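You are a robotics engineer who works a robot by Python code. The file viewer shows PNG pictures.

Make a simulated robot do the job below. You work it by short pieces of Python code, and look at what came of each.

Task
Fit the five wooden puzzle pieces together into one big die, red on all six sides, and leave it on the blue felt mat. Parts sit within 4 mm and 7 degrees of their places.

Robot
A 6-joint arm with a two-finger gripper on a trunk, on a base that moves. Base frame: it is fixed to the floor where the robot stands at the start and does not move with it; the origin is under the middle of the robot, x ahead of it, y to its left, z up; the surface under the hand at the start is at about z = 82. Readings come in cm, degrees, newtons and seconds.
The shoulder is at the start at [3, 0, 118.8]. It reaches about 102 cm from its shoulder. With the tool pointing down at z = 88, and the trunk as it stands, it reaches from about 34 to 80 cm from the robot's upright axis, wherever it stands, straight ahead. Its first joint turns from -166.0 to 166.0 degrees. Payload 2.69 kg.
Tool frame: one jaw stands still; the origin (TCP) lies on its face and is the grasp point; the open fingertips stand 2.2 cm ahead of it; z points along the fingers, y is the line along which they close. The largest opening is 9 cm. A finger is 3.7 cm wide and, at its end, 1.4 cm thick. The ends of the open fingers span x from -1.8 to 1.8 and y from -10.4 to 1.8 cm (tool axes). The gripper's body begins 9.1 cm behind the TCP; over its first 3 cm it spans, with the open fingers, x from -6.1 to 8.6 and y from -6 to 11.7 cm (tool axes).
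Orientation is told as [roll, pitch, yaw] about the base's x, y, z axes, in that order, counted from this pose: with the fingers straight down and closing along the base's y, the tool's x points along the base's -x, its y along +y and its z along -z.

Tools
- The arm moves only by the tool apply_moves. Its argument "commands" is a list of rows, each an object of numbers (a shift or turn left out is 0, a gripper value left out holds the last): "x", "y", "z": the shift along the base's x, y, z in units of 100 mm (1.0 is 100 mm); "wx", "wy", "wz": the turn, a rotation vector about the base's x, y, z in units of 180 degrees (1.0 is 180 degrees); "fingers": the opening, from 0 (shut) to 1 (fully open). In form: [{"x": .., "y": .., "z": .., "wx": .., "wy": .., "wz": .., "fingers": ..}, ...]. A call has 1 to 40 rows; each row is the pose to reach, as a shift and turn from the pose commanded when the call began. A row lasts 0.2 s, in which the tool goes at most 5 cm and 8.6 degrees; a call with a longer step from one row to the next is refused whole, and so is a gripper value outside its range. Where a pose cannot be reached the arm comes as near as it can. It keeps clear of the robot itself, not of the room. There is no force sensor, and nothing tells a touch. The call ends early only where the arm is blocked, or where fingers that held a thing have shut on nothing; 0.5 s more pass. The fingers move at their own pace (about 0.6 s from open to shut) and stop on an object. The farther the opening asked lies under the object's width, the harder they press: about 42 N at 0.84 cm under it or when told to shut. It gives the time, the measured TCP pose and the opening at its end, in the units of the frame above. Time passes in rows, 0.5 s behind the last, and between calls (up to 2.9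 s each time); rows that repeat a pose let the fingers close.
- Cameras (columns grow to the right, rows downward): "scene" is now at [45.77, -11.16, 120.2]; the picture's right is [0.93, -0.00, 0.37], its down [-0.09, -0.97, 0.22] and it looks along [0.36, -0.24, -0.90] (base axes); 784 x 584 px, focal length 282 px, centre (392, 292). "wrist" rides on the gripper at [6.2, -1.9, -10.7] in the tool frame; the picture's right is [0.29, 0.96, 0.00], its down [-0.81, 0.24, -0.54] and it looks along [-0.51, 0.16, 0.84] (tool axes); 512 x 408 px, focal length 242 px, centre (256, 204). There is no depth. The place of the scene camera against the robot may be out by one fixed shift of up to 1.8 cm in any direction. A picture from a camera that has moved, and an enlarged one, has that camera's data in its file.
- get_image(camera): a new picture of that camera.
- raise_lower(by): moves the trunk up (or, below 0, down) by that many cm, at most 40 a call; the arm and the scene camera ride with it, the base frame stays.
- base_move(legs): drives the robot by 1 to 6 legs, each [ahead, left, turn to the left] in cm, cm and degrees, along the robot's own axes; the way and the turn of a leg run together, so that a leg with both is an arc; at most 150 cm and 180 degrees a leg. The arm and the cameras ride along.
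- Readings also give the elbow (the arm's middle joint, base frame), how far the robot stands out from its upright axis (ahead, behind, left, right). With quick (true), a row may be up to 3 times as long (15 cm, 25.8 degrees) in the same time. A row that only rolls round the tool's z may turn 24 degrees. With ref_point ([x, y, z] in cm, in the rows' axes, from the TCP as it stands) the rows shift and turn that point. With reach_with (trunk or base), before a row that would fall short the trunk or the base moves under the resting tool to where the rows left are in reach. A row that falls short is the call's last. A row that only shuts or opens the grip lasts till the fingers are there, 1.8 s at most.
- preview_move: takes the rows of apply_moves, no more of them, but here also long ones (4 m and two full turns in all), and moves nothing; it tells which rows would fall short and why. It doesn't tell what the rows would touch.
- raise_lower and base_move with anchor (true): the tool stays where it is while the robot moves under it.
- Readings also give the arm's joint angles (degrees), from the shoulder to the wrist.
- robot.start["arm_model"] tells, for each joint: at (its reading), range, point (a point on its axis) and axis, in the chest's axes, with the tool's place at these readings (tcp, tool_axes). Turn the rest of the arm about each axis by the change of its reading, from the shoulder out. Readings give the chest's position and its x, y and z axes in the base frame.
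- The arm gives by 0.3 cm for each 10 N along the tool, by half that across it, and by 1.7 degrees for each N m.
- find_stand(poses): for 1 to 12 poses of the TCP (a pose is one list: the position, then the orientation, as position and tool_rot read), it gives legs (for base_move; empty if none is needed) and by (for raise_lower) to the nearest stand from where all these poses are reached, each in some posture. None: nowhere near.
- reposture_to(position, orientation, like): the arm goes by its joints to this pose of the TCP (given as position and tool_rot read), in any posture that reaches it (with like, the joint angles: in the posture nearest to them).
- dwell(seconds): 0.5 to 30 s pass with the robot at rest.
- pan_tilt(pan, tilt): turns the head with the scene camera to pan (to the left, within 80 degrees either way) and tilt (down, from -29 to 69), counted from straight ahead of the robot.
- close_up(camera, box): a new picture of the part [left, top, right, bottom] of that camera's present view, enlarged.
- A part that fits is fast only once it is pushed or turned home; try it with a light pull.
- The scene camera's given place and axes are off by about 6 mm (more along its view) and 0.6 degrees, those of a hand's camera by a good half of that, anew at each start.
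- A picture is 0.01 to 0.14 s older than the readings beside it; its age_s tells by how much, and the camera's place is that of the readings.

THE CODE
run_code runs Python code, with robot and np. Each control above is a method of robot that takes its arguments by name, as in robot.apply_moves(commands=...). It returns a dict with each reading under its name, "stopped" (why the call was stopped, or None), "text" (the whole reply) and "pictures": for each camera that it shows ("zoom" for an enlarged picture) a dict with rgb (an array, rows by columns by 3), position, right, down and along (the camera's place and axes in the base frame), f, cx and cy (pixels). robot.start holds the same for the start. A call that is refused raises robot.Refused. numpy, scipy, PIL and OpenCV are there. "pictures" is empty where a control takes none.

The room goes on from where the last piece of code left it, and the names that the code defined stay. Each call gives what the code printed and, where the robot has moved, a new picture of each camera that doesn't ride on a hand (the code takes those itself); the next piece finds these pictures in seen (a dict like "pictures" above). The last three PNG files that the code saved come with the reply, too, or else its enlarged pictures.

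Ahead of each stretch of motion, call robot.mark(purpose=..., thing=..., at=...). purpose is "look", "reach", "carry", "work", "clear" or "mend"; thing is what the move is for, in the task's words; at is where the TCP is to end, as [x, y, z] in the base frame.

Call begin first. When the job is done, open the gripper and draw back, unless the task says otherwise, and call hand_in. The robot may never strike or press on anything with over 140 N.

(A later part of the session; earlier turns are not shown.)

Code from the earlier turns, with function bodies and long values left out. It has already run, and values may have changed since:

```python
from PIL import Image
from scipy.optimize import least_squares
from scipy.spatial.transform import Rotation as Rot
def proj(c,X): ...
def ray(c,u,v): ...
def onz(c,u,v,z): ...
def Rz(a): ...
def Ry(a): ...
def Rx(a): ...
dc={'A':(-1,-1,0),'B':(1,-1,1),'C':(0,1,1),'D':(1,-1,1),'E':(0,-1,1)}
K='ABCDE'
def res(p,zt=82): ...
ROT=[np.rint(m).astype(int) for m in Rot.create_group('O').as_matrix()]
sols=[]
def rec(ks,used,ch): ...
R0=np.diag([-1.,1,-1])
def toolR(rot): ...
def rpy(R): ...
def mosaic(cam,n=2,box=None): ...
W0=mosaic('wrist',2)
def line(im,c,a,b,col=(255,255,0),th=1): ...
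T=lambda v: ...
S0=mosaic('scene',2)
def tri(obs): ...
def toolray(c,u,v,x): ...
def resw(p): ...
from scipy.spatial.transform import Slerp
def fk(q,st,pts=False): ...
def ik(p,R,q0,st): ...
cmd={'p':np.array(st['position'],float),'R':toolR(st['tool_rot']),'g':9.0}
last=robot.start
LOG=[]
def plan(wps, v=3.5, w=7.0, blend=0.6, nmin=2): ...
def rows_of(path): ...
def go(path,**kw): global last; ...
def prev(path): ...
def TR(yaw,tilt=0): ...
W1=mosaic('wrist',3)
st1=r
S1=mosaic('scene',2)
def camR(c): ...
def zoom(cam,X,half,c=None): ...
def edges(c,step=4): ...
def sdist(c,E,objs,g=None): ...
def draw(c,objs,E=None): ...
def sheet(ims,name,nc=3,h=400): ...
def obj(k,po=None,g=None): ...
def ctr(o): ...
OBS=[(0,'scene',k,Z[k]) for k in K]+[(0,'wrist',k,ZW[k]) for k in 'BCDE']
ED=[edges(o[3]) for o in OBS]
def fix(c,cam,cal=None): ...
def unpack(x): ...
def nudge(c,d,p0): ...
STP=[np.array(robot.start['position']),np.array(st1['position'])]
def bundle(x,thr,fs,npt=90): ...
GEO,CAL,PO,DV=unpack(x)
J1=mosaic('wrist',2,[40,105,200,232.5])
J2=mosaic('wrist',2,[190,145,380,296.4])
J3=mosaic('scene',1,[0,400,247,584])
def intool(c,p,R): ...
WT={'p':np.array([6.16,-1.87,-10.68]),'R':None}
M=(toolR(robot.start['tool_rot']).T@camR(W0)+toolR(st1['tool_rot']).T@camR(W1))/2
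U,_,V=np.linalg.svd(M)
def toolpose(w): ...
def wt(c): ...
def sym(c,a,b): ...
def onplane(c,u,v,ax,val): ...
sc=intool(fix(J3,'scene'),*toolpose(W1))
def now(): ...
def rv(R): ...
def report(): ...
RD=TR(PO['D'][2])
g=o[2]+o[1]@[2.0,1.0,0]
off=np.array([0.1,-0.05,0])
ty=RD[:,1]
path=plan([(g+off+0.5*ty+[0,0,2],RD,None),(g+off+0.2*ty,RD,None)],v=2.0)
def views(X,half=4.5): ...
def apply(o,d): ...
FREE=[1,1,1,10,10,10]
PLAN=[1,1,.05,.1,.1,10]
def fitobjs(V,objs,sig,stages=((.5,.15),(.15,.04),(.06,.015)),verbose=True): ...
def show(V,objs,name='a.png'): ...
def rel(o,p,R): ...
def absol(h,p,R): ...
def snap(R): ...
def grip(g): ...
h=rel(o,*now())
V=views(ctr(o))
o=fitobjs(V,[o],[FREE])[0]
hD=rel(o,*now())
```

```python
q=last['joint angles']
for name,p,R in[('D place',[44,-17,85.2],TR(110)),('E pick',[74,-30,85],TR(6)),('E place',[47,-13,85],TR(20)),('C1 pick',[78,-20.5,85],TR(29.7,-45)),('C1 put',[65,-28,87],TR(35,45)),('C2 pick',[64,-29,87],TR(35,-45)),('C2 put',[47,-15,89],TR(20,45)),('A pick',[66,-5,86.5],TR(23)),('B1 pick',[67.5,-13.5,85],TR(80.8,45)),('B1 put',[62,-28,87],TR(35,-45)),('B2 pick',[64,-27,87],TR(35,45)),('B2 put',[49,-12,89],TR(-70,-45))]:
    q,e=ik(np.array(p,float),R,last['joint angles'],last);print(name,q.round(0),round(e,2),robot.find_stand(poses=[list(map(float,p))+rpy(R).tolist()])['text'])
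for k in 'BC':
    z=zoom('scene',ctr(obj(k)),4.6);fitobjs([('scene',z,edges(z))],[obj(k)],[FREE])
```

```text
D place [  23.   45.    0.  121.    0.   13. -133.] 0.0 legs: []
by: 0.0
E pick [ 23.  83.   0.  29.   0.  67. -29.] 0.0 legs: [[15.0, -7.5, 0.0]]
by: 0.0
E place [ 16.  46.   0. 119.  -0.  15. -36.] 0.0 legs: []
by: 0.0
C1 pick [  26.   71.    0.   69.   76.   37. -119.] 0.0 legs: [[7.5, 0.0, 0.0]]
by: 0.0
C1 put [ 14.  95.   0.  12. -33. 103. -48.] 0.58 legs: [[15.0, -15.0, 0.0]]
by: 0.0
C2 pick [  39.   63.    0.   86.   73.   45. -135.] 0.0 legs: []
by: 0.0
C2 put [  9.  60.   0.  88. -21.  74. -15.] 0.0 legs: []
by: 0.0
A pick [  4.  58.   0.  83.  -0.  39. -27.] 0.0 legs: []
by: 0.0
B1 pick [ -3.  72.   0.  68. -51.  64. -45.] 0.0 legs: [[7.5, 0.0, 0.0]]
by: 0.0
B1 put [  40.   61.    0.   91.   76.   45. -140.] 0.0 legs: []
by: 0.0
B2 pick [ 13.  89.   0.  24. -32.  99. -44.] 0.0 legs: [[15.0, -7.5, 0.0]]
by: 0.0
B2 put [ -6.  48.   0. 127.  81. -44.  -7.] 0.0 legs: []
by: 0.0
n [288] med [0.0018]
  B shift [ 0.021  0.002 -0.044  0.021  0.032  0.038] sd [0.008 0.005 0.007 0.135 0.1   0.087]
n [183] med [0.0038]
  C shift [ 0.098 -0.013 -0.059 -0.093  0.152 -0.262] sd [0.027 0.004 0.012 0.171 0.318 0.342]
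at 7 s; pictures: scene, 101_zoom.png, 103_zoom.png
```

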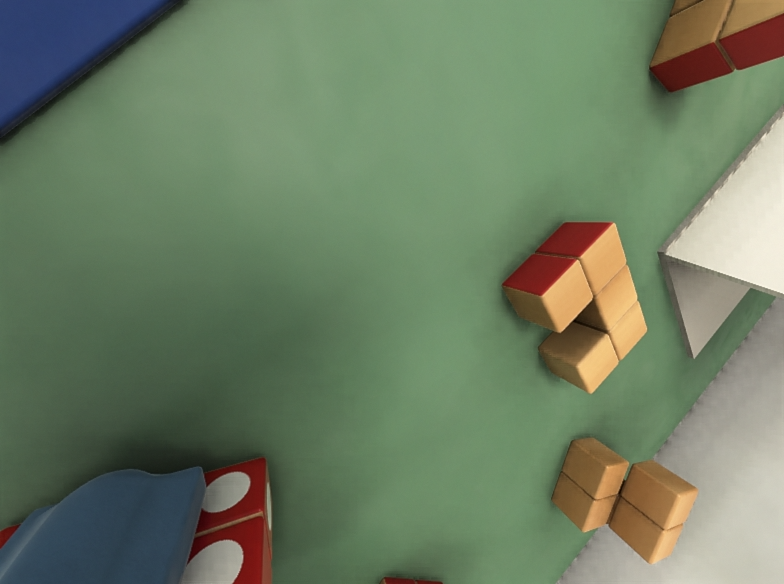

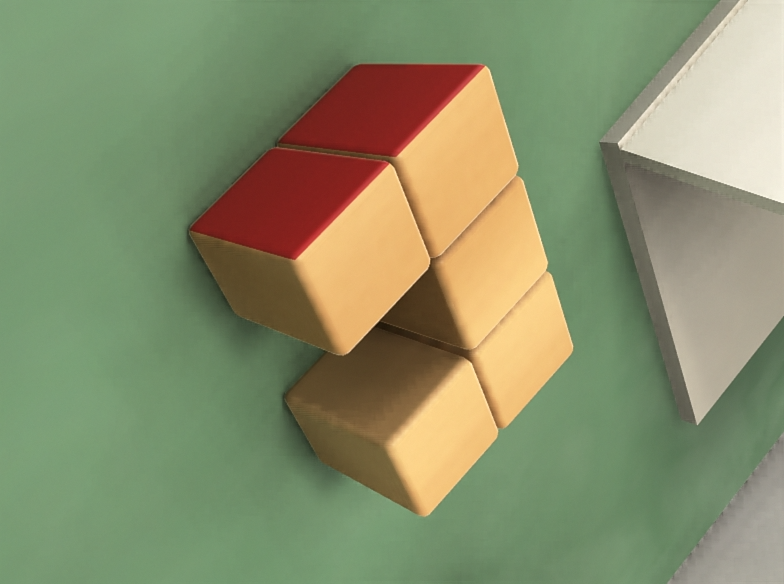

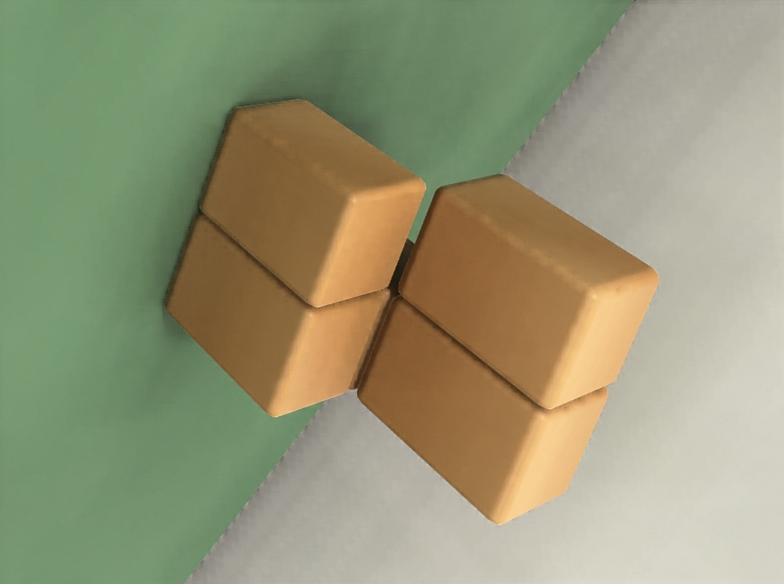

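```python
PSI=110.;DC=np.array([48.5,-15.5,85.3])
SOL={k:ROT[sols[0][k]].astype(float) for k in K}
def goal(k,Rd=None,c=None):
    Rd=Rz(PSI) if Rd is None else Rd;c=DC if c is None else c
    R=Rd@SOL[k];return (k,R,c-R@(np.array(dc[k])*2.0))
def toolfor(o,h):
    R=o[1]@h[1].T;return o[2]-R@h[2],R
hD=('D',R0.copy(),np.array([1.96,-0.95,1.97]))
p,R=toolfor(goal('D'),hD);print(p,rpy(R))
path=plan([(cmd['p']+[0,0,4],None,None),(p+[0,0,3.5],R,None),(p+[0,0,0.0],R,None,1.6)],w=10)
def chk(path):
    a=[(cmd['p'],cmd['R'])]+[x[:2] for x in path]
    return max(np.linalg.norm(b[0]-c[0]) for b,c in zip(a,a[1:])),max(np.linalg.norm(rv(b[1]@c[1].T)) for b,c in zip(a,a[1:]))
path=plan([(cmd['p']+[0,0,4],None,None),(p+[0,0,3.5],R,None),(p+[0,0,0.0],R,None,1.6)],w=8)
print(chk(path));prev(path)
robot.mark(purpose='carry',thing='first puzzle piece onto the blue felt mat',at=p.tolist())
go(path);report()
o=absol(hD,*now());V=views(ctr(o));o=fitobjs(V,[o],[FREE])[0];print(o[2],rv(o[1]@goal('D')[1].T),goal('D')[2]);show(V,[o])
```

```text
[ 45.742 -16.547  85.27 ] [  0.   0. 110.]
(np.float64(2.2617022905848145), np.float64(7.519259191390632))
14 every row is in reach
t 9.6 stopped None pos [45.86, -16.57, 85.37] rot [0.1, -0.1, 109.9] gap 3.87 q [21.1, 45.5, 0.0, 119.0, -0.1, 15.6, -130.9] chest [0.43, -0.13, 118.69]
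  err [ 0.12 -0.02  0.1 ] [ 0.06  0.13 -0.1 ] fk err [-0.18  0.14  0.23]
actual [ 45.709 -16.625  85.394] dp [-0.032 -0.078  0.124] dR [ 0.05   0.141 -0.105]
n [108, 74] med [0.0201, 0.0074]
  D shift [-0.034  0.08  -0.089  1.188 -2.432 -1.639] sd [0.005 0.005 0.008 0.178 0.385 0.209]
[ 47.211 -18.033  83.273] [ 1.243 -2.291 -1.742] [ 47.305 -18.063  83.3  ]
at 10 s; pictures: scene, a.png
```

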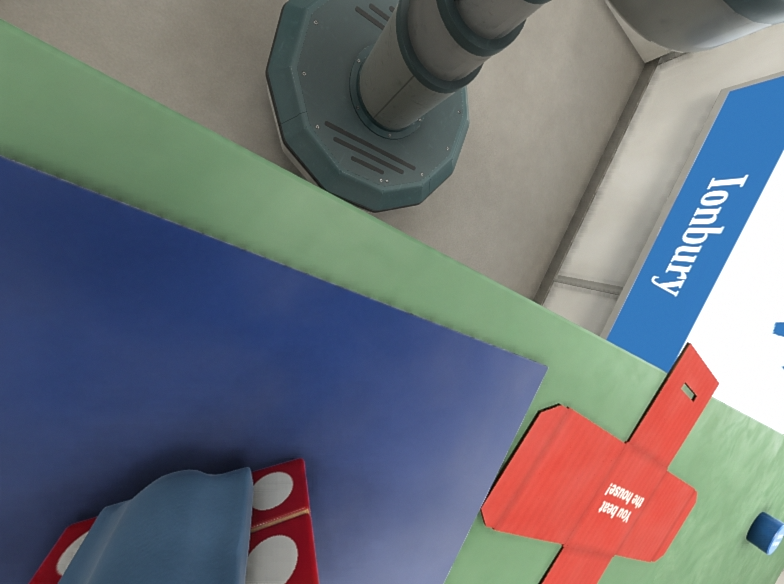

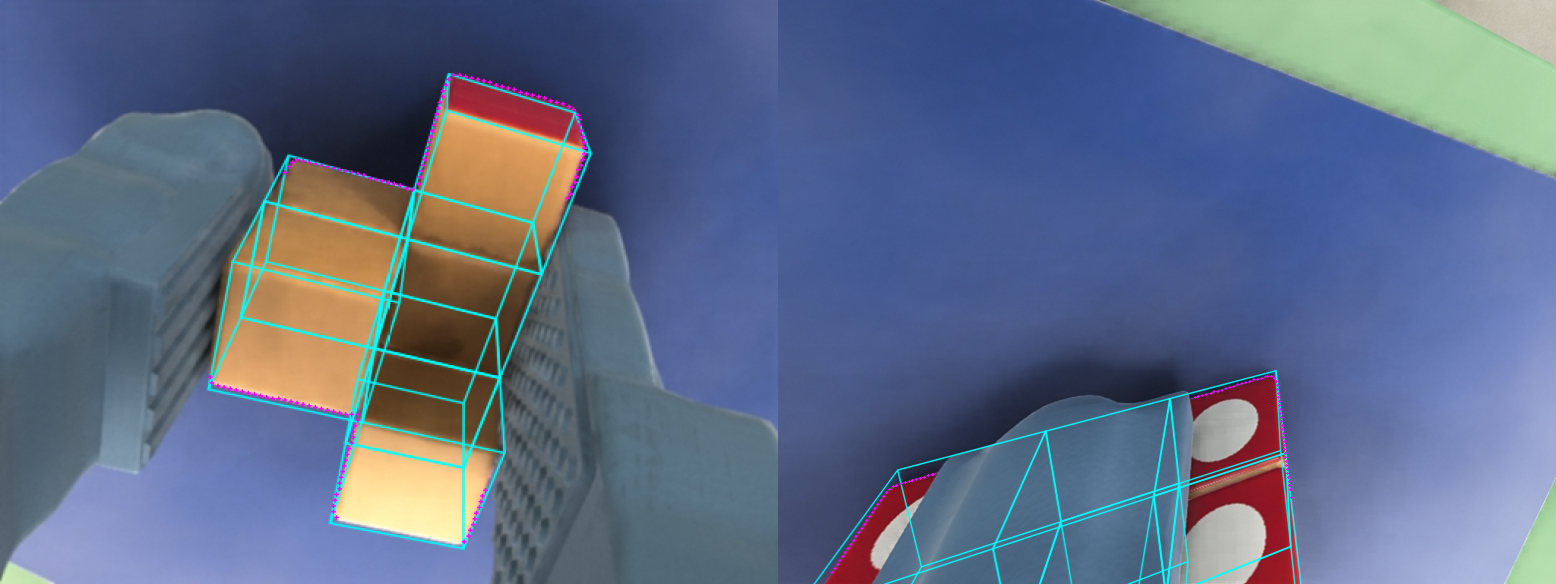

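```python
robot.mark(purpose='clear',thing='first puzzle piece',at=(cmd['p']+[0,0,6]).tolist())
grip(5.4);report()
V=views(ctr(o));STP.append(now()[0])
for cam,z,E in V:OBS.append((3,cam,'D1',z));ED.append(E)
D1=fitobjs(V[:1],[goal('D')],[PLAN])[0];print(D1[2],rv(D1[1]))
# E: fixed jaw on its +y end
oE=obj('E');RE=TR(PO['E'][2]);gE=oE[2]+oE[1]@[1.0,1.0,0];gE[2]=84.9
pre=gE+0.5*RE[:,1]+[0,0,5]
path=plan([(cmd['p']+0.4*cmd['R'][:,1]+[0,0,0.6],None,None,1.5),(cmd['p']+0.5*cmd['R'][:,1]+[0,0,7],None,6.0),(pre+[0,0,2],RE,7.6),(pre,RE,7.6)],w=8,blend=.4)
print(chk(path));prev(path+[(gE,RE,7.6)])
robot.mark(purpose='reach',thing='second puzzle piece (U with one cube on top)',at=gE.tolist())
go(path);report()
V=views(ctr(oE));STP.append(now()[0])
for cam,z,E in V:OBS.append((4,cam,'E',z));ED.append(E)
fitobjs(V,[oE],[FREE]);show(V,[oE])
```

```text
t 10.4 stopped None pos [45.9, -16.56, 85.34] rot [0.1, -0.2, 109.9] gap 5.32 q [21.1, 45.5, 0.0, 118.8, 0.0, 15.7, -130.9] chest [0.47, -0.16, 118.62]
  err [ 0.16 -0.01  0.07] [ 0.15  0.16 -0.1 ] fk err [0.02 0.05 0.21]
actual [ 45.751 -16.607  85.371] dp [ 0.009 -0.06   0.101] dR [ 0.092  0.187 -0.104]
n [170] med [0.0052]
  D shift [ 0.036 -0.056  0.06  -0.049 -0.113 -0.257] sd [0.003 0.006 0.013 0.092 0.086 0.089]
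[ 47.333 -18.119  83.361] [ -0.141  -0.029 109.743]
(np.float64(3.0182588842240636), np.float64(7.7064108906280175))
19 every row is in reach
t 14.9 stopped None pos [73.84, -29.62, 89.82] rot [0.3, -0.2, 6.0] gap 7.49 q [22.8, 75.6, 0.0, 37.3, 0.3, 66.8, -29.0] chest [0.53, -0.15, 118.56]
  err [-0.03  0.16 -0.08] [ 0.32 -0.17  0.11] fk err [-0.16  0.25  0.08]
actual [ 73.88  -29.452  89.776] dp [ 0.012  0.33  -0.124] dR [ 0.224 -0.056  0.131]
n [158, 139] med [0.0192, 0.0125]
  E shift [-0.039  0.113 -0.066 -1.849 -2.799  0.837] sd [0.005 0.004 0.007 0.141 0.196 0.09 ]
at 15 s; pictures: scene, a.png
```

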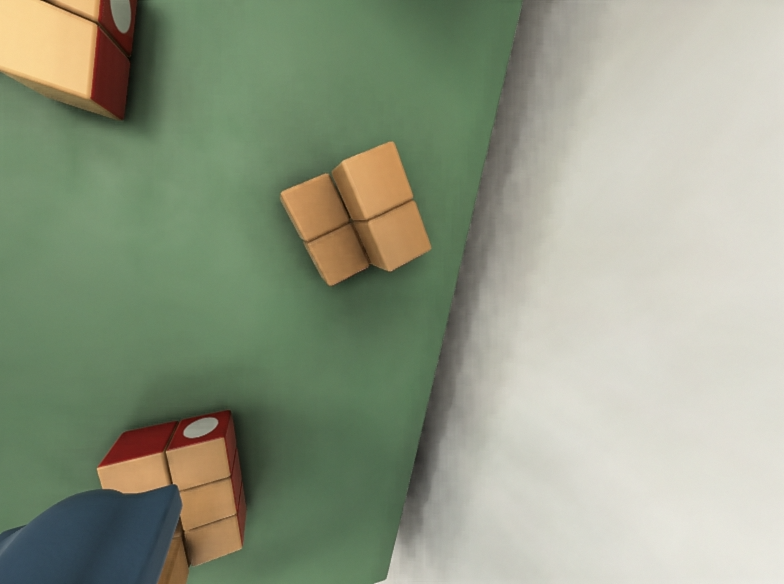

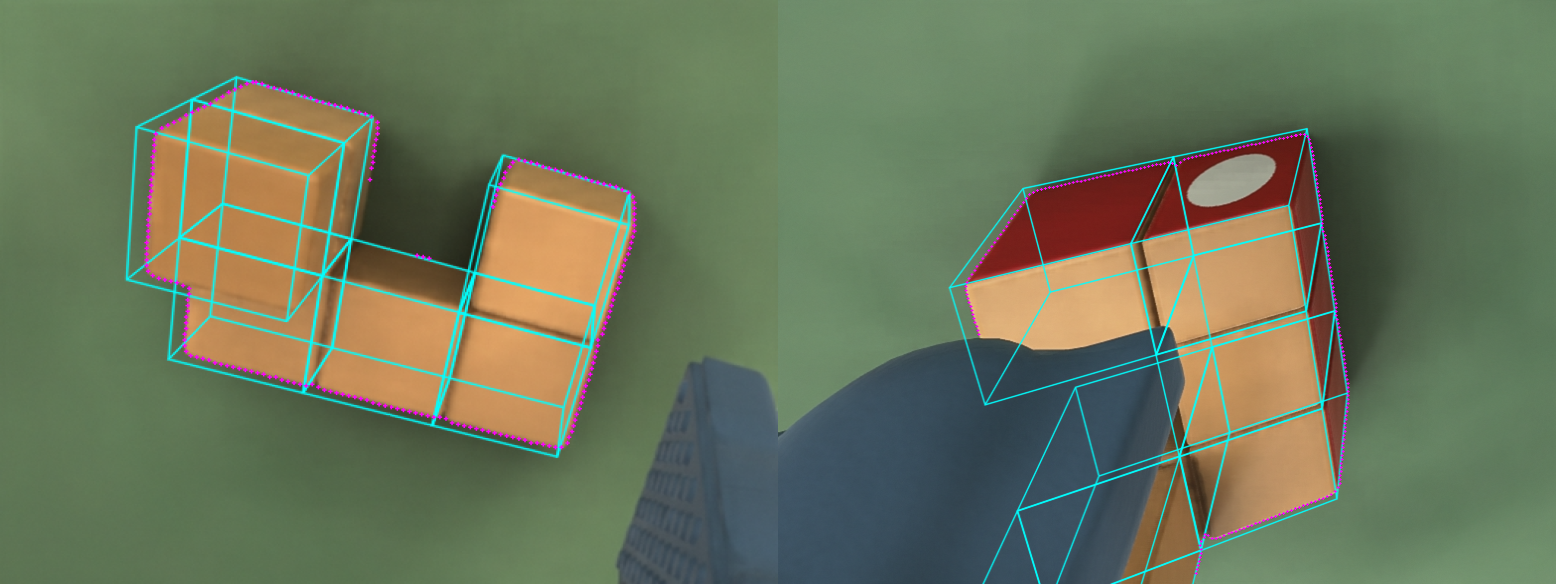

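```python
OBS.append((4,'scene','C',zoom('scene',ctr(obj('C')),4.6)));ED.append(edges(OBS[-1][3]))
INST={k:(k,np.eye(3),1.0,0) for k in K}   # piece, lying rotation, origin height, on mat
INST['D1']=('D',np.eye(3),1.0,1);PO['D1']=np.array([47.333,-18.119,109.74])
GEO['zm']=82.3
def iobj(n,po=None,g=None):
    g=g or GEO;x,y,a=PO[n] if po is None else po;k,M,hh,m=INST[n]
    return (k,Rz(a)@M,np.array([x,y,(g['zm'] if m else g['zt'])+hh]))
def rebundle(stages=((.3,.05),(.08,.015)),npt=60,dvs=(.03,.05)):
    global GEO,CAL,PO,DV
    names=list(INST);n=len(names)
    def un(x):return dict(p=2.0,h=x[1],r=x[2],zt=x[3],zm=x[0]),{'wrist':np.r_[x[4:10],0,0,0],'scene':x[10:19]},{k:x[19+3*i:22+3*i] for i,k in enumerate(names)},x[19+3*n:].reshape(-1,6)
    x=np.r_[GEO['zm'],GEO['h'],GEO['r'],GEO['zt'],CAL['wrist'][:6],CAL['scene'],np.concatenate([PO[k] for k in names]),np.zeros(6*len(STP))]
    def one(x,j,E):
        g,cal,po,dv=un(x);i,cam,k,c=OBS[j];return sdist(nudge(fix(c,cam,cal[cam]),dv[i],STP[i]),E,[iobj(k,po[k],g)],g)
    pw=np.r_[np.zeros(4),[1/.25]*3,[1/.3]*3,[1/.5]*6,[1.]*3,np.zeros(3*n),np.tile([1/dvs[0]]*3+[1/dvs[1]]*3,len(STP))]
    for thr,fs in stages:
        sel=[]
        for j,E in enumerate(ED):
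            E=E[np.abs(one(x,j,E))<thr] if len(E) else E;sel.append(E[::max(1,len(E)//npt)])
        for it in range(6):
            H=np.diag(pw**2+1e-4);b=pw**2*x
            for j,E in enumerate(sel):
                if len(E)==0:continue
                i,cam,k,c=OBS[j];m=names.index(k)
                idx=list(range(4))+(list(range(4,10)) if cam=='wrist' else list(range(10,19)))+list(range(19+3*m,22+3*m))+list(range(19+3*n+6*i,25+3*n+6*i))
                d=one(x,j,E);J=np.zeros((len(E),len(idx)))
                for a,ix in enumerate(idx):
                    y=x.copy();y[ix]+=1e-4;J[:,a]=(one(y,j,E)-d)/1e-4
                w=1/(1+(d/fs)**2)/(0.04 if i==0 else 0.025)**2
                H[np.ix_(idx,idx)]+=J.T@(J*w[:,None]);b[idx]+=J.T@(w*d)
            x=x-np.linalg.solve(H,b)
    GEO,CAL,PO,DV=un(x)
    print([(OBS[j][0],OBS[j][1][0],OBS[j][2],round(float(np.median(np.abs(one(x,j,E)))),3)) for j,E in enumerate(sel) if len(E)])
    print(GEO,CAL,PO,DV,sep='\n');print('sd',np.sqrt(np.diag(np.linalg.inv(H)))[:19])
rebundle()
```

```text
[(0, 's', 'A', 0.003), (0, 's', 'B', 0.003), (0, 's', 'C', 0.001), (0, 's', 'D', 0.008), (0, 's', 'E', 0.003), (0, 'w', 'B', 0.011), (0, 'w', 'C', 0.005), (0, 'w', 'D', 0.008), (0, 'w', 'E', 0.006), (1, 's', 'A', 0.003), (1, 's', 'B', 0.003), (1, 's', 'C', 0.003), (1, 's', 'D', 0.01), (1, 's', 'E', 0.002), (1, 'w', 'B', 0.007), (1, 'w', 'C', 0.006), (1, 'w', 'D', 0.012), (2, 's', 'B', 0.016), (2, 's', 'C', 0.006), (2, 'w', 'D', 0.005), (3, 'w', 'D1', 0.006), (3, 's', 'D1', 0.003), (4, 'w', 'E', 0.073), (4, 's', 'E', 0.004), (4, 's', 'C', 0.002)]
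{'p': 2.0, 'h': np.float64(1.0022022890852444), 'r': np.float64(0.17207652449948196), 'zt': np.float64(82.08749840061344), 'zm': np.float64(82.40331506761927)}
{'wrist': array([-0.258,  0.014, -0.016, -0.13 ,  0.385,  0.076,  0.   ,  0.   ,  0.   ]), 'scene': array([-0.387,  0.324, -0.234, -0.094,  0.122, -0.071,  1.014, -0.639,  0.012])}
{'A': array([65.191, -2.053, 23.281]), 'B': array([ 68.585, -14.891,  -9.101]), 'C': array([ 80.286, -22.492,  29.806]), 'D': array([ 60.878, -31.502,  42.805]), 'E': array([ 73.203, -31.344,   5.943]), 'D1': array([ 47.403, -17.962, 109.765])}
[[ 0.004  0.002  0.018 -0.038  0.021  0.001]
 [ 0.032 -0.011 -0.001  0.001 -0.     0.009]
 [-0.026  0.013 -0.015  0.044 -0.011 -0.062]
 [ 0.    -0.     0.    -0.01   0.016  0.   ]
 [-0.009 -0.004 -0.001  0.002  0.012  0.057]]
sd [0.245 0.003 0.008 0.244 0.049 0.137 0.206 0.036 0.053 0.078 0.109 0.056 0.244 0.044 0.04  0.081 0.009 0.008 0.349]
at 15 s; pictures: 131_zoom.png
```

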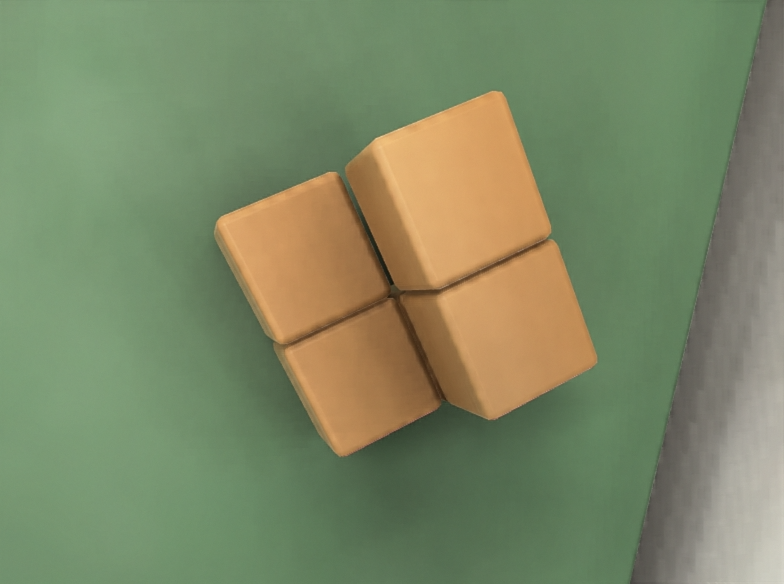

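```python
report();oE=obj('E')
V=views(ctr(oE))
for v in V:fitobjs([v],[oE],[FREE]);print(v[1]['age_s'],v[1]['position'])
print([(o[1],o[3]['position'],o[3]['age_s']) for o in OBS if o[0] in(2,4)])
show(V,[oE])
```

```text
actual [ 73.88  -29.452  89.776] dp [ 0.012  0.33  -0.124] dR [ 0.224 -0.056  0.131]
n [225] med [0.0025]
  E shift [-0.072  0.002 -0.08   0.14  -0.034  0.123] sd [0.006 0.003 0.012 0.152 0.176 0.08 ]
0.031 [ 67.94 -32.   100.44]
n [240] med [0.0017]
  E shift [ 0.007  0.004  0.005  0.037 -0.065 -0.023] sd [0.008 0.012 0.017 0.178 0.24  0.107]
0.032 [ 77.24 -20.53  95.35]
[('scene', array([ 58.69, -20.25,  90.56]), 0.045), ('scene', array([ 58.69, -20.25,  90.56]), 0.045), ('wrist', array([ 58.28, -35.05,  95.78]), 0.044), ('wrist', array([ 67.94, -32.  , 100.44]), 0.031), ('scene', array([ 77.24, -20.53,  95.35]), 0.032), ('scene', array([ 77.24, -20.53,  95.35]), 0.032)]
at 15 s; pictures: a.png
```

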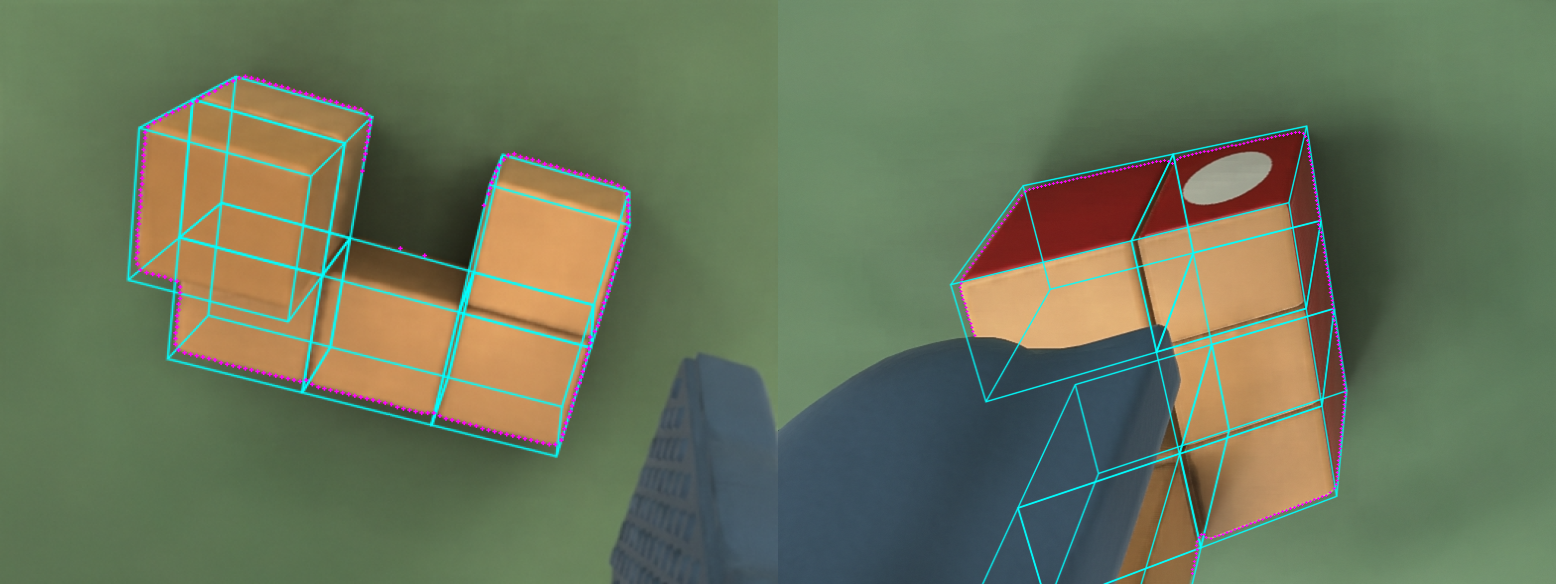

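```python
for i in range(5):
    a=[o[3] for o in OBS if o[0]==i and o[1]=='scene'][0];b=[o[3] for o in OBS if o[0]==i and o[1]=='wrist'][0]
    p,R=toolpose(b);print(i,R.T@(a['position']-p),rv(camR(b).T@camR(a)))
for c,r in LOG:print(np.array(r['position'])-c['p'],r['chest position'],r['head pan, tilt'])
# scene pose per stop free of the wrist's
for j,o_ in enumerate(OBS):OBS[j]=(o_[0]*2+(o_[1]=='scene'),)+o_[1:]
STP=[p for p in STP for _ in(0,1)]
rebundle(stages=((.3,.1),(.2,.05),(.08,.015)),dvs=(.05,.08))
```

```text
0 [-4.24  8.64 -5.46] [ -7.293 -27.345 102.008]
1 [-4.231  8.667 -5.42 ] [ -7.385 -27.392 101.972]
2 [-4.228  8.666 -5.432] [ -7.248 -27.427 102.081]
3 [-4.4    8.615 -5.446] [ -7.334 -27.452 102.103]
4 [-4.285  8.541 -5.536] [ -7.376 -27.328 102.019]
[-0.225 -0.015 -0.07 ] [0.47, -0.18, 118.69] [-21.7, 13.9]
[-0.054 -0.061  0.09 ] [0.5, -0.2, 118.69] [-21.7, 13.9]
[-0.104 -0.251  0.18 ] [0.5, -0.2, 118.69] [-21.7, 13.9]
[ 0.118 -0.023  0.1  ] [0.43, -0.13, 118.69] [-21.7, 13.9]
[ 0.158 -0.013  0.07 ] [0.47, -0.16, 118.62] [-21.7, 13.9]
[-0.028  0.162 -0.08 ] [0.53, -0.15, 118.56] [-21.7, 13.9]
[(1, 's', 'A', 0.003), (1, 's', 'B', 0.004), (1, 's', 'C', 0.002), (1, 's', 'D', 0.005), (1, 's', 'E', 0.002), (0, 'w', 'B', 0.008), (0, 'w', 'C', 0.003), (0, 'w', 'D', 0.005), (0, 'w', 'E', 0.006), (3, 's', 'A', 0.003), (3, 's', 'B', 0.002), (3, 's', 'C', 0.003), (3, 's', 'D', 0.002), (3, 's', 'E', 0.002), (2, 'w', 'B', 0.005), (2, 'w', 'C', 0.003), (2, 'w', 'D', 0.005), (5, 's', 'B', 0.003), (5, 's', 'C', 0.005), (4, 'w', 'D', 0.003), (6, 'w', 'D1', 0.005), (7, 's', 'D1', 0.002), (8, 'w', 'E', 0.003), (9, 's', 'E', 0.002), (9, 's', 'C', 0.004)]
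{'p': 2.0, 'h': np.float64(1.0022184495489381), 'r': np.float64(0.17342948051254517), 'zt': np.float64(82.06116177412706), 'zm': np.float64(82.36877033251466)}
{'wrist': array([-0.164, -0.007,  0.   , -0.143,  0.212,  0.078,  0.   ,  0.   ,  0.   ]), 'scene': array([-0.434,  0.316, -0.128, -0.042,  0.127, -0.077,  0.975, -0.649,  0.1  ])}
{'A': array([65.147, -2.052, 23.286]), 'B': array([ 68.542, -14.896,  -9.122]), 'C': array([ 80.245, -22.493,  29.795]), 'D': array([ 60.822, -31.492,  42.776]), 'E': array([ 73.155, -31.34 ,   5.964]), 'D1': array([ 47.368, -17.983, 109.751])}
[[-0.025  0.026 -0.006  0.024  0.053  0.035]
 [-0.017 -0.008  0.005 -0.037 -0.01  -0.015]
 [-0.004 -0.011 -0.029 -0.022 -0.046  0.019]
 [ 0.021  0.003 -0.003 -0.006 -0.037 -0.007]
 [-0.035  0.003 -0.026  0.023  0.014 -0.045]
 [ 0.027  0.007 -0.006  0.022  0.034  0.006]
 [ 0.01   0.017 -0.001  0.012  0.041 -0.01 ]
 [-0.01  -0.017  0.001 -0.008 -0.002  0.01 ]
 [ 0.052 -0.033  0.061 -0.015 -0.01   0.005]
 [-0.018  0.013  0.003  0.023  0.014  0.01 ]]
sd [0.247 0.002 0.007 0.246 0.065 0.141 0.208 0.063 0.076 0.092 0.177 0.115 0.406 0.058 0.059 0.094 0.054 0.053 0.488]
at 15 s; pictures: none, as the robot has not moved
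```

```python
oE=obj('E');RE=TR(PO['E'][2]);gE=oE[2]+oE[1]@[2.7,1.0,0];gE[2]=84.62
path=plan([(gE+0.4*RE[:,1]+[0,0,2.5],RE,None),(gE+0.08*RE[:,1],RE,None)],v=1.8)
prev(path);go(path);report()
V=views(ctr(oE));o=fitobjs(V[:1],[oE],[FREE])[0];h=rel(o,*now());print(h[2],rv(h[1]@snap(h[1]).T));show(V,[o])
```

```text
5 would fall short: row 4, 5 (row 4: the arm is stretched; short by 1.5 cm and 0.0 degrees; the last pose is in reach with the trunk moved by -5.0 cm; with reach_with the robot looks for a place from which the rows are in reach)
t 16.3 stopped None pos [75.51, -29.78, 85.93] rot [0.3, -0.1, 6.0] gap 7.49 q [22.5, 91.3, 0.0, 10.5, 0.3, 78.0, -28.6] chest [0.54, -0.15, 118.61]
  err [-0.22  0.21  1.31] [ 0.31 -0.07  0.04] fk err [-0.4   0.23  1.4 ]
actual [ 75.621 -29.718  85.865] dp [-0.108  0.268  1.245] dR [ 0.276 -0.123  0.105]
n [230] med [0.0033]
  E shift [ 0.069 -0.018 -0.083 -0.063 -0.2   -0.004] sd [0.005 0.003 0.01  0.158 0.157 0.084]
[ 2.56  -1.392  2.878] [ 0.345 -0.042  0.108]
at 16 s; pictures: scene, a.png
```

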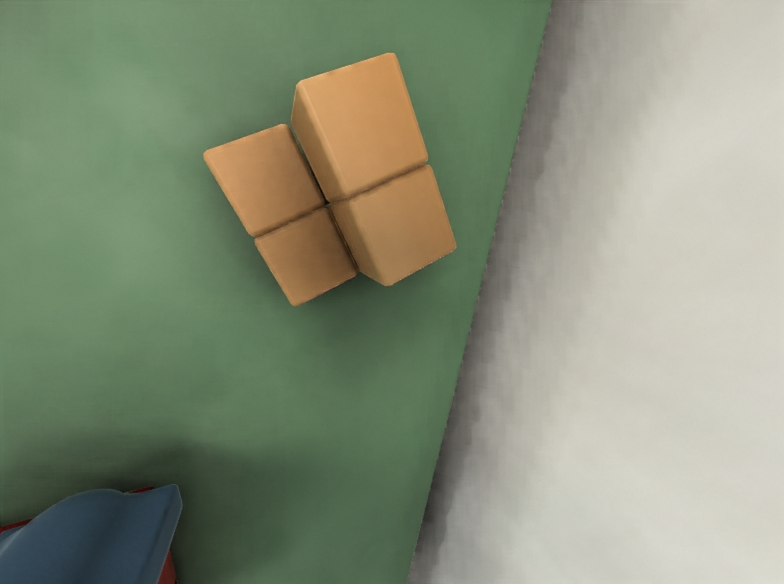

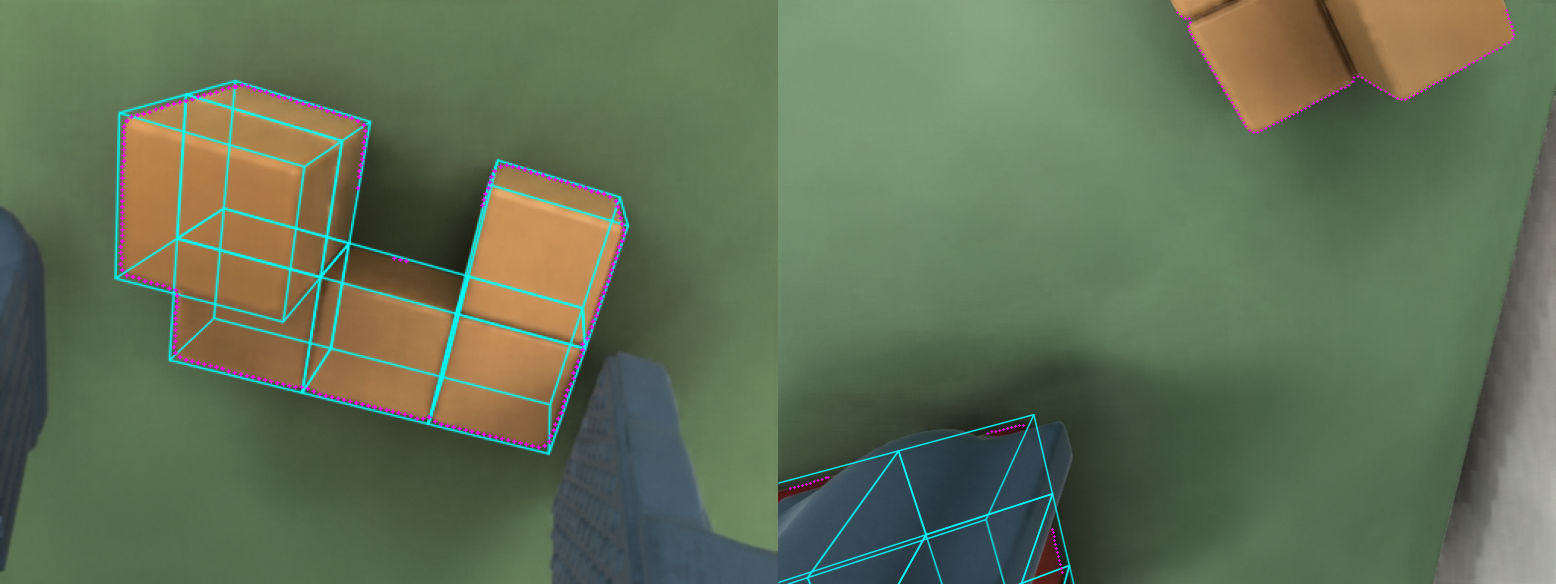

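```python
print(last['text'])
r=robot.raise_lower(by=-1.15);last=r;print(r['text'])
report()
V=views(ctr(oE));o=fitobjs(V[:1],[oE],[FREE])[0];h=rel(o,*now());print(h[2],rv(h[1]@snap(h[1]).T));show(V,[o])
```

```text
t: 16.3
position: [75.51, -29.78, 85.93]
tool_rot: [0.3, -0.1, 6.0]
finger_gap: 7.49
joint angles: [22.5, 91.3, 0.0, 10.5, 0.3, 78.0, -28.6]
elbow: [40.62, -15.41, 113.64]
out of reach, approached as far as the arm can: row 4 (row 4: the arm is stretched; short by 0.8 cm and 0.0 degrees)
joints allow a turn about the tool's z of: [200.0, -140.0]
trunk travel left (down, up): [-25.6, 28.4]
robot x, y, heading: [-0.42, -0.31, -0.2]
stands out: [81.9, 27.0, 27.0, 39.2]
chest position: [0.54, -0.15, 118.61]
chest axes: [[1.0, 0.0, -0.0043], [0.0, 1.0, 0.0016], [0.0043, -0.0016, 1.0]]
head pan, tilt: [-21.7, 13.9]
t: 17.2
position: [75.5, -29.74, 84.75]
tool_rot: [0.2, -0.2, 6.1]
finger_gap: 7.49
joint angles: [22.4, 91.3, 0.0, 10.4, 0.3, 78.0, -28.6]
elbow: [40.39, -15.52, 112.66]
trunk travel left (down, up): [-24.5, 29.5]
robot x, y, heading: [-0.42, -0.31, -0.2]
stands out: [81.9, 27.0, 27.0, 39.3]
chest position: [0.65, -0.19, 117.53]
chest axes: [[1.0, 0.0, -0.0043], [0.0, 1.0, 0.0016], [0.0043, -0.0016, 1.0]]
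head pan, tilt: [-21.7, 13.9]
actual [ 75.568 -29.709  84.861] dp [-0.16   0.277  0.241] dR [ 0.212 -0.11   0.115]
n [230] med [0.0035]
  E shift [-0.032 -0.003 -0.009  0.011 -0.066  0.015] sd [0.005 0.003 0.009 0.166 0.151 0.089]
[ 2.607 -1.373  1.796] [0.195 0.065 0.099]
at 17 s; pictures: scene, a.png
```

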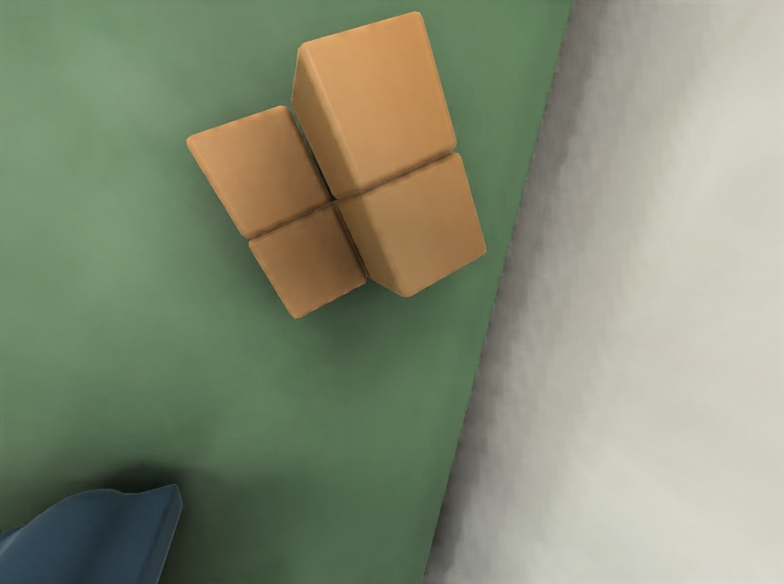

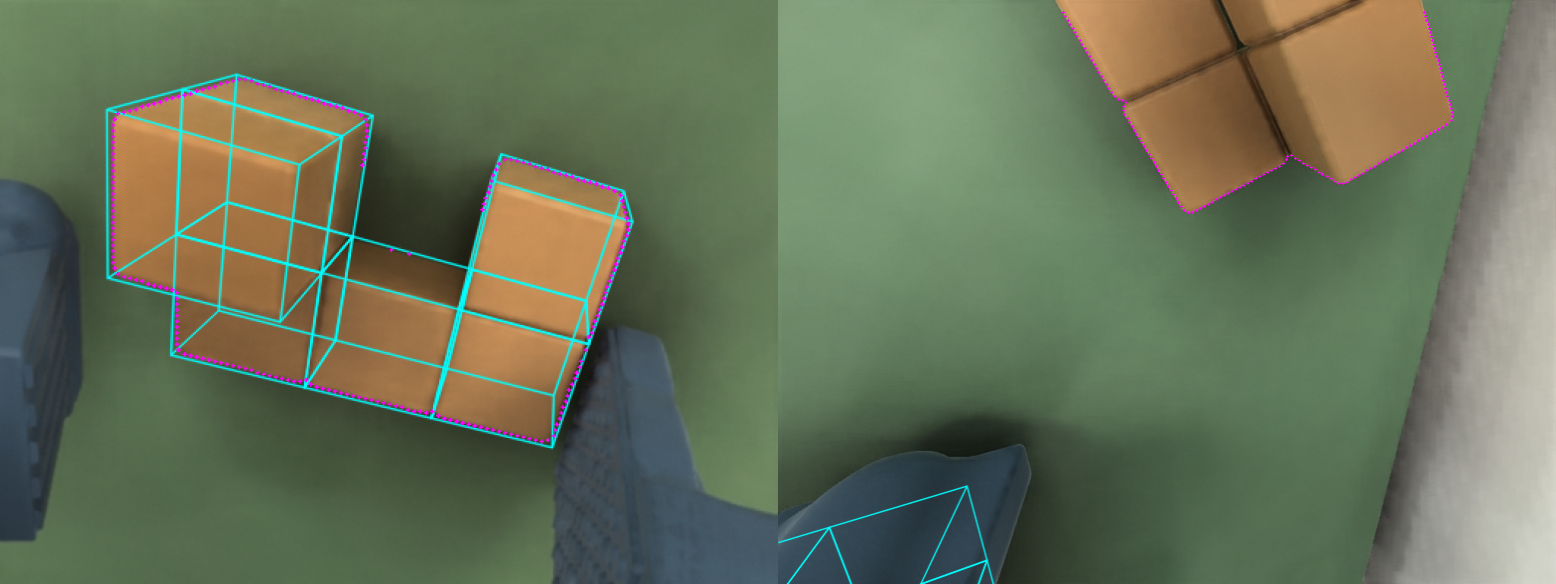

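```python
def ok(path):
    t=robot.preview_move(commands=rows_of(path))['text'];a,b=chk(path);print(len(path),round(a,2),round(b,2),t)
    assert t.startswith('every row') and a<5 and b<8.6 and len(path)<=40
    return path
cmd['p']=np.array([75.57,-29.95,84.82])
p=cmd['p']+[-0.08,-0.2,0]
go(ok([(p,cmd['R'],6.7),(p,cmd['R'],5.35)]));report()
V=views(ctr(oE));o=fitobjs(V[:1],[oE],[FREE])[0];hE=rel(o,*now());print(hE[2],rv(hE[1]@snap(hE[1]).T))
z=zoom('wrist',ctr(o),6);show([('wrist',z,None)],[])
```

```text
2 0.22 0.0 every row is in reach
t 18.0 stopped None pos [75.38, -30.02, 84.74] rot [-0.1, 0.0, 6.2] gap 5.88 q [22.5, 89.7, 0.0, 13.9, -0.1, 76.1, -28.5] chest [0.66, -0.19, 117.56]
  err [-0.11  0.13 -0.08] [-0.1  -0.01  0.24] fk err [-0.09  0.19  0.1 ]
actual [ 75.435 -29.946  84.645] dp [-0.055  0.204 -0.175] dR [-0.113  0.003  0.148]
n [173] med [0.0026]
  E shift [-0.094  0.133 -0.089 -0.104 -0.164  0.227] sd [0.006 0.004 0.011 0.199 0.216 0.105]
[ 2.5   -1.005  1.68 ] [ 0.008 -0.167 -0.079]
at 18 s; pictures: scene, a.png
```

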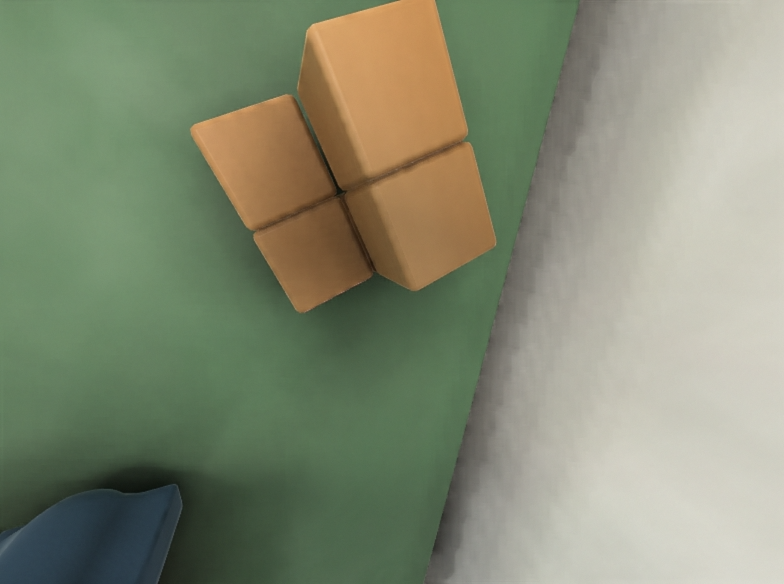

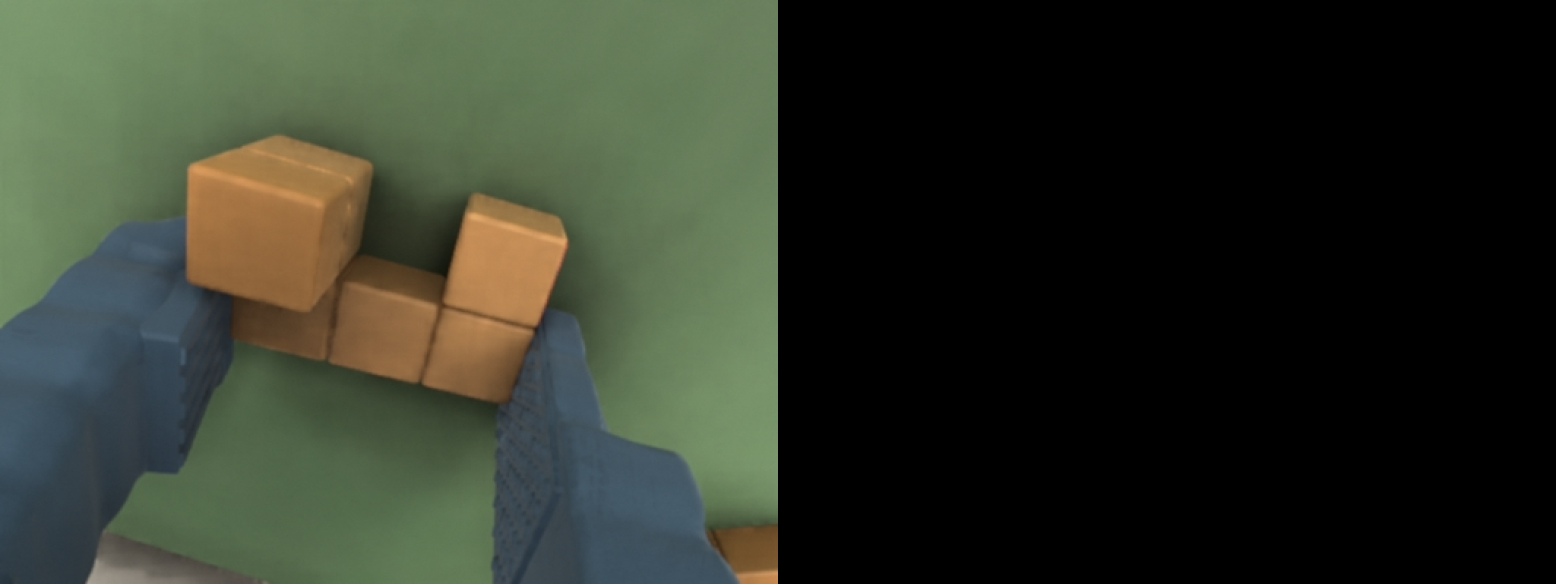

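```python
def dieof(o):
    k=o[0];return o[1]@SOL[k].T,o[2]+o[1]@(np.array(dc[k])*2.0)
D1=iobj('D1');Rd,Cd=dieof(D1)
hE=('E',R0.copy(),hE[2])
pf,Rf=toolfor(goal('E',Rd,Cd),hE)
pre=pf+Rd@[0,-2.5,0.25]
robot.mark(purpose='carry',thing='second puzzle piece, notch around the first piece on the mat',at=pf.tolist())
path=plan([(cmd['p']+[-1.2,0.5,4.5],None,None,2.0),(pf+Rd@[0,-5,4],Rf,None),(pre,Rf,None,1.6)])
go(ok(path));report()
def indie(o,Rd,Cd):
    g=goal(o[0],Rd,Cd);return Rd.T@(ctr(o)-ctr(g)),Rd.T@rv(o[1]@g[1].T)
def wview(X,half,n=2,cam='wrist'):
    c=robot.get_image(camera=cam)['pictures'][cam];cc_=fix(c,cam);u,v=proj(cc_,X)[0]
    h=half*c['f']/((np.array(X)-cc_['position'])@c['along']);H,W=c['rgb'].shape[:2];h=min(h,H/2);hw=h*W/H
    u=np.clip(u,hw,W-hw);v=np.clip(v,h,H-h);out=[]
    for j in range(n):
        for i in range(n):
            l=u-hw+2*hw*i/n;t=v-h+2*h*j/n
            z=robot.close_up(camera=cam,box=[max(0,float(l)),max(0,float(t)),min(W,float(l+2*hw/n)),min(H,float(t+2*h/n))])['pictures']['zoom'];out.append((cam,z,edges(z)))
    return out
def showm(V,objs,name='a.png',pts=True):
    n=int(round(len(V)**.5));ims=[draw(fix(z,cam),objs,E if pts else None) for cam,z,E in V]
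    Image.fromarray(np.vstack([np.hstack(ims[i*n:i*n+n]) for i in range(n)])).save(name)
oE=absol(hE,*now());V=wview((ctr(oE)+ctr(D1))/2,5.5)
oE,oD=fitobjs(V,[oE,D1],[FREE,[1,1,.3,.15,.15,5]]);print(indie(oE,*dieof(oD)));showm(V,[oE,oD])
```

```text
15 3.39 1.69 every row is in reach
t 21.9 stopped None pos [52.17, -10.56, 85.34] rot [0.2, -0.1, 19.5] gap 5.88 q [12.2, 46.7, 0.0, 111.5, 0.4, 21.5, -32.0] chest [0.39, -0.07, 117.69]
  err [-0.1   0.35  0.04] [ 0.22 -0.03 -0.25] fk err [-0.35  0.44  0.24]
actual [ 52.093 -10.463  85.429] dp [-0.172  0.444  0.13 ] dR [ 0.137 -0.107 -0.114]
n [168, 195, 69, 81] med [0.0023, 0.0023, 0.005, 0.0048]
  E shift [ 0.001 -0.001  0.002  0.048 -0.13   0.087] sd [0.006 0.003 0.009 0.152 0.178 0.086]
  D shift [0.063 0.081 0.05  0.156 0.063 0.175] sd [0.004 0.003 0.011 0.083 0.127 0.081]
(array([ 0.411, -2.399,  0.322]), array([-0.292,  0.075, -0.202]))
at 22 s; pictures: scene, a.png
```

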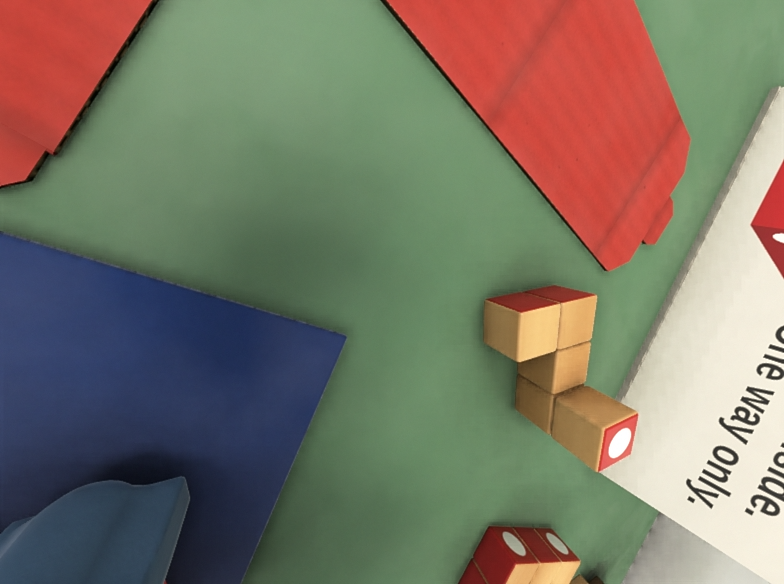

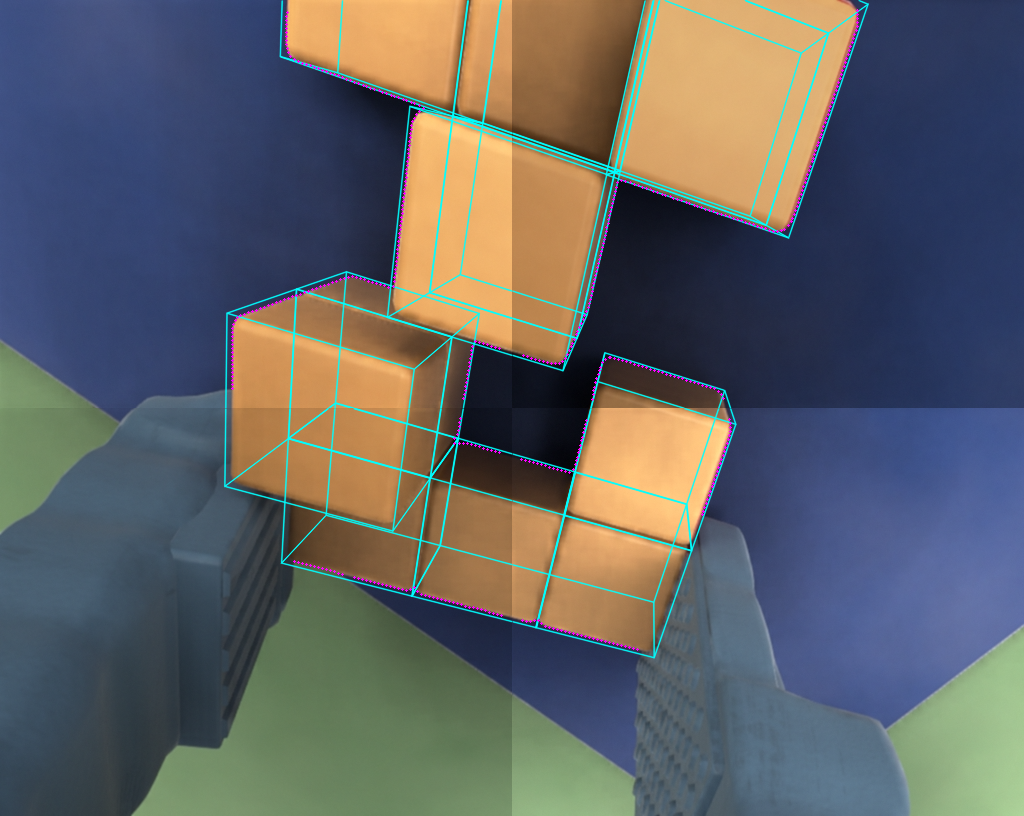

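```python
Rd,Cd=dieof(oD)
def step(d,n=2,dr=None,g=None):
    R=cmd['R'] if dr is None else Rot.from_rotvec(dr,degrees=True).as_matrix()@cmd['R']
    sl=Slerp([0,1],Rot.from_matrix([cmd['R'],R]))
    return go([(cmd['p']+np.array(d)*(i+1)/n,sl((i+1)/n).as_matrix(),cmd['g'] if g is None else g) for i in range(n)])
def measE():
    global oE,oD
    oE=absol(hE,*now());V=wview((ctr(oE)+ctr(oD))/2+[0,0,1],5.5)
    oE,oD=fitobjs(V,[oE,oD],[FREE,[1,1,.3,.15,.15,5]]);print(indie(oE,*dieof(oD)));showm(V,[oE,oD])
step(Rd@[-0.41,0.2,-0.15]);report();measE()
```

```text
t 22.6 stopped None pos [52.07, -10.87, 85.29] rot [0.1, -0.2, 19.5] gap 5.88 q [12.7, 46.9, 0.0, 111.5, 0.4, 21.3, -32.5] chest [0.38, -0.07, 117.69]
  err [-0.15  0.49  0.14] [ 0.16 -0.15 -0.25] fk err [-0.43  0.48  0.22]
actual [ 51.982 -10.974  85.12 ] dp [-0.235  0.386 -0.028] dR [ 0.07  -0.171 -0.212]
n [168, 204, 47, 56] med [0.0025, 0.0021, 0.0035, 0.0031]
  E shift [-0.001  0.     0.008  0.046 -0.195  0.065] sd [0.006 0.003 0.009 0.165 0.191 0.089]
  D shift [-0.025 -0.118 -0.086  0.032 -0.01  -0.084] sd [0.003 0.003 0.01  0.087 0.127 0.077]
(array([ 0.08 , -2.177,  0.109]), array([-0.37 ,  0.208, -0.237]))
at 23 s; pictures: scene, a.png
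```

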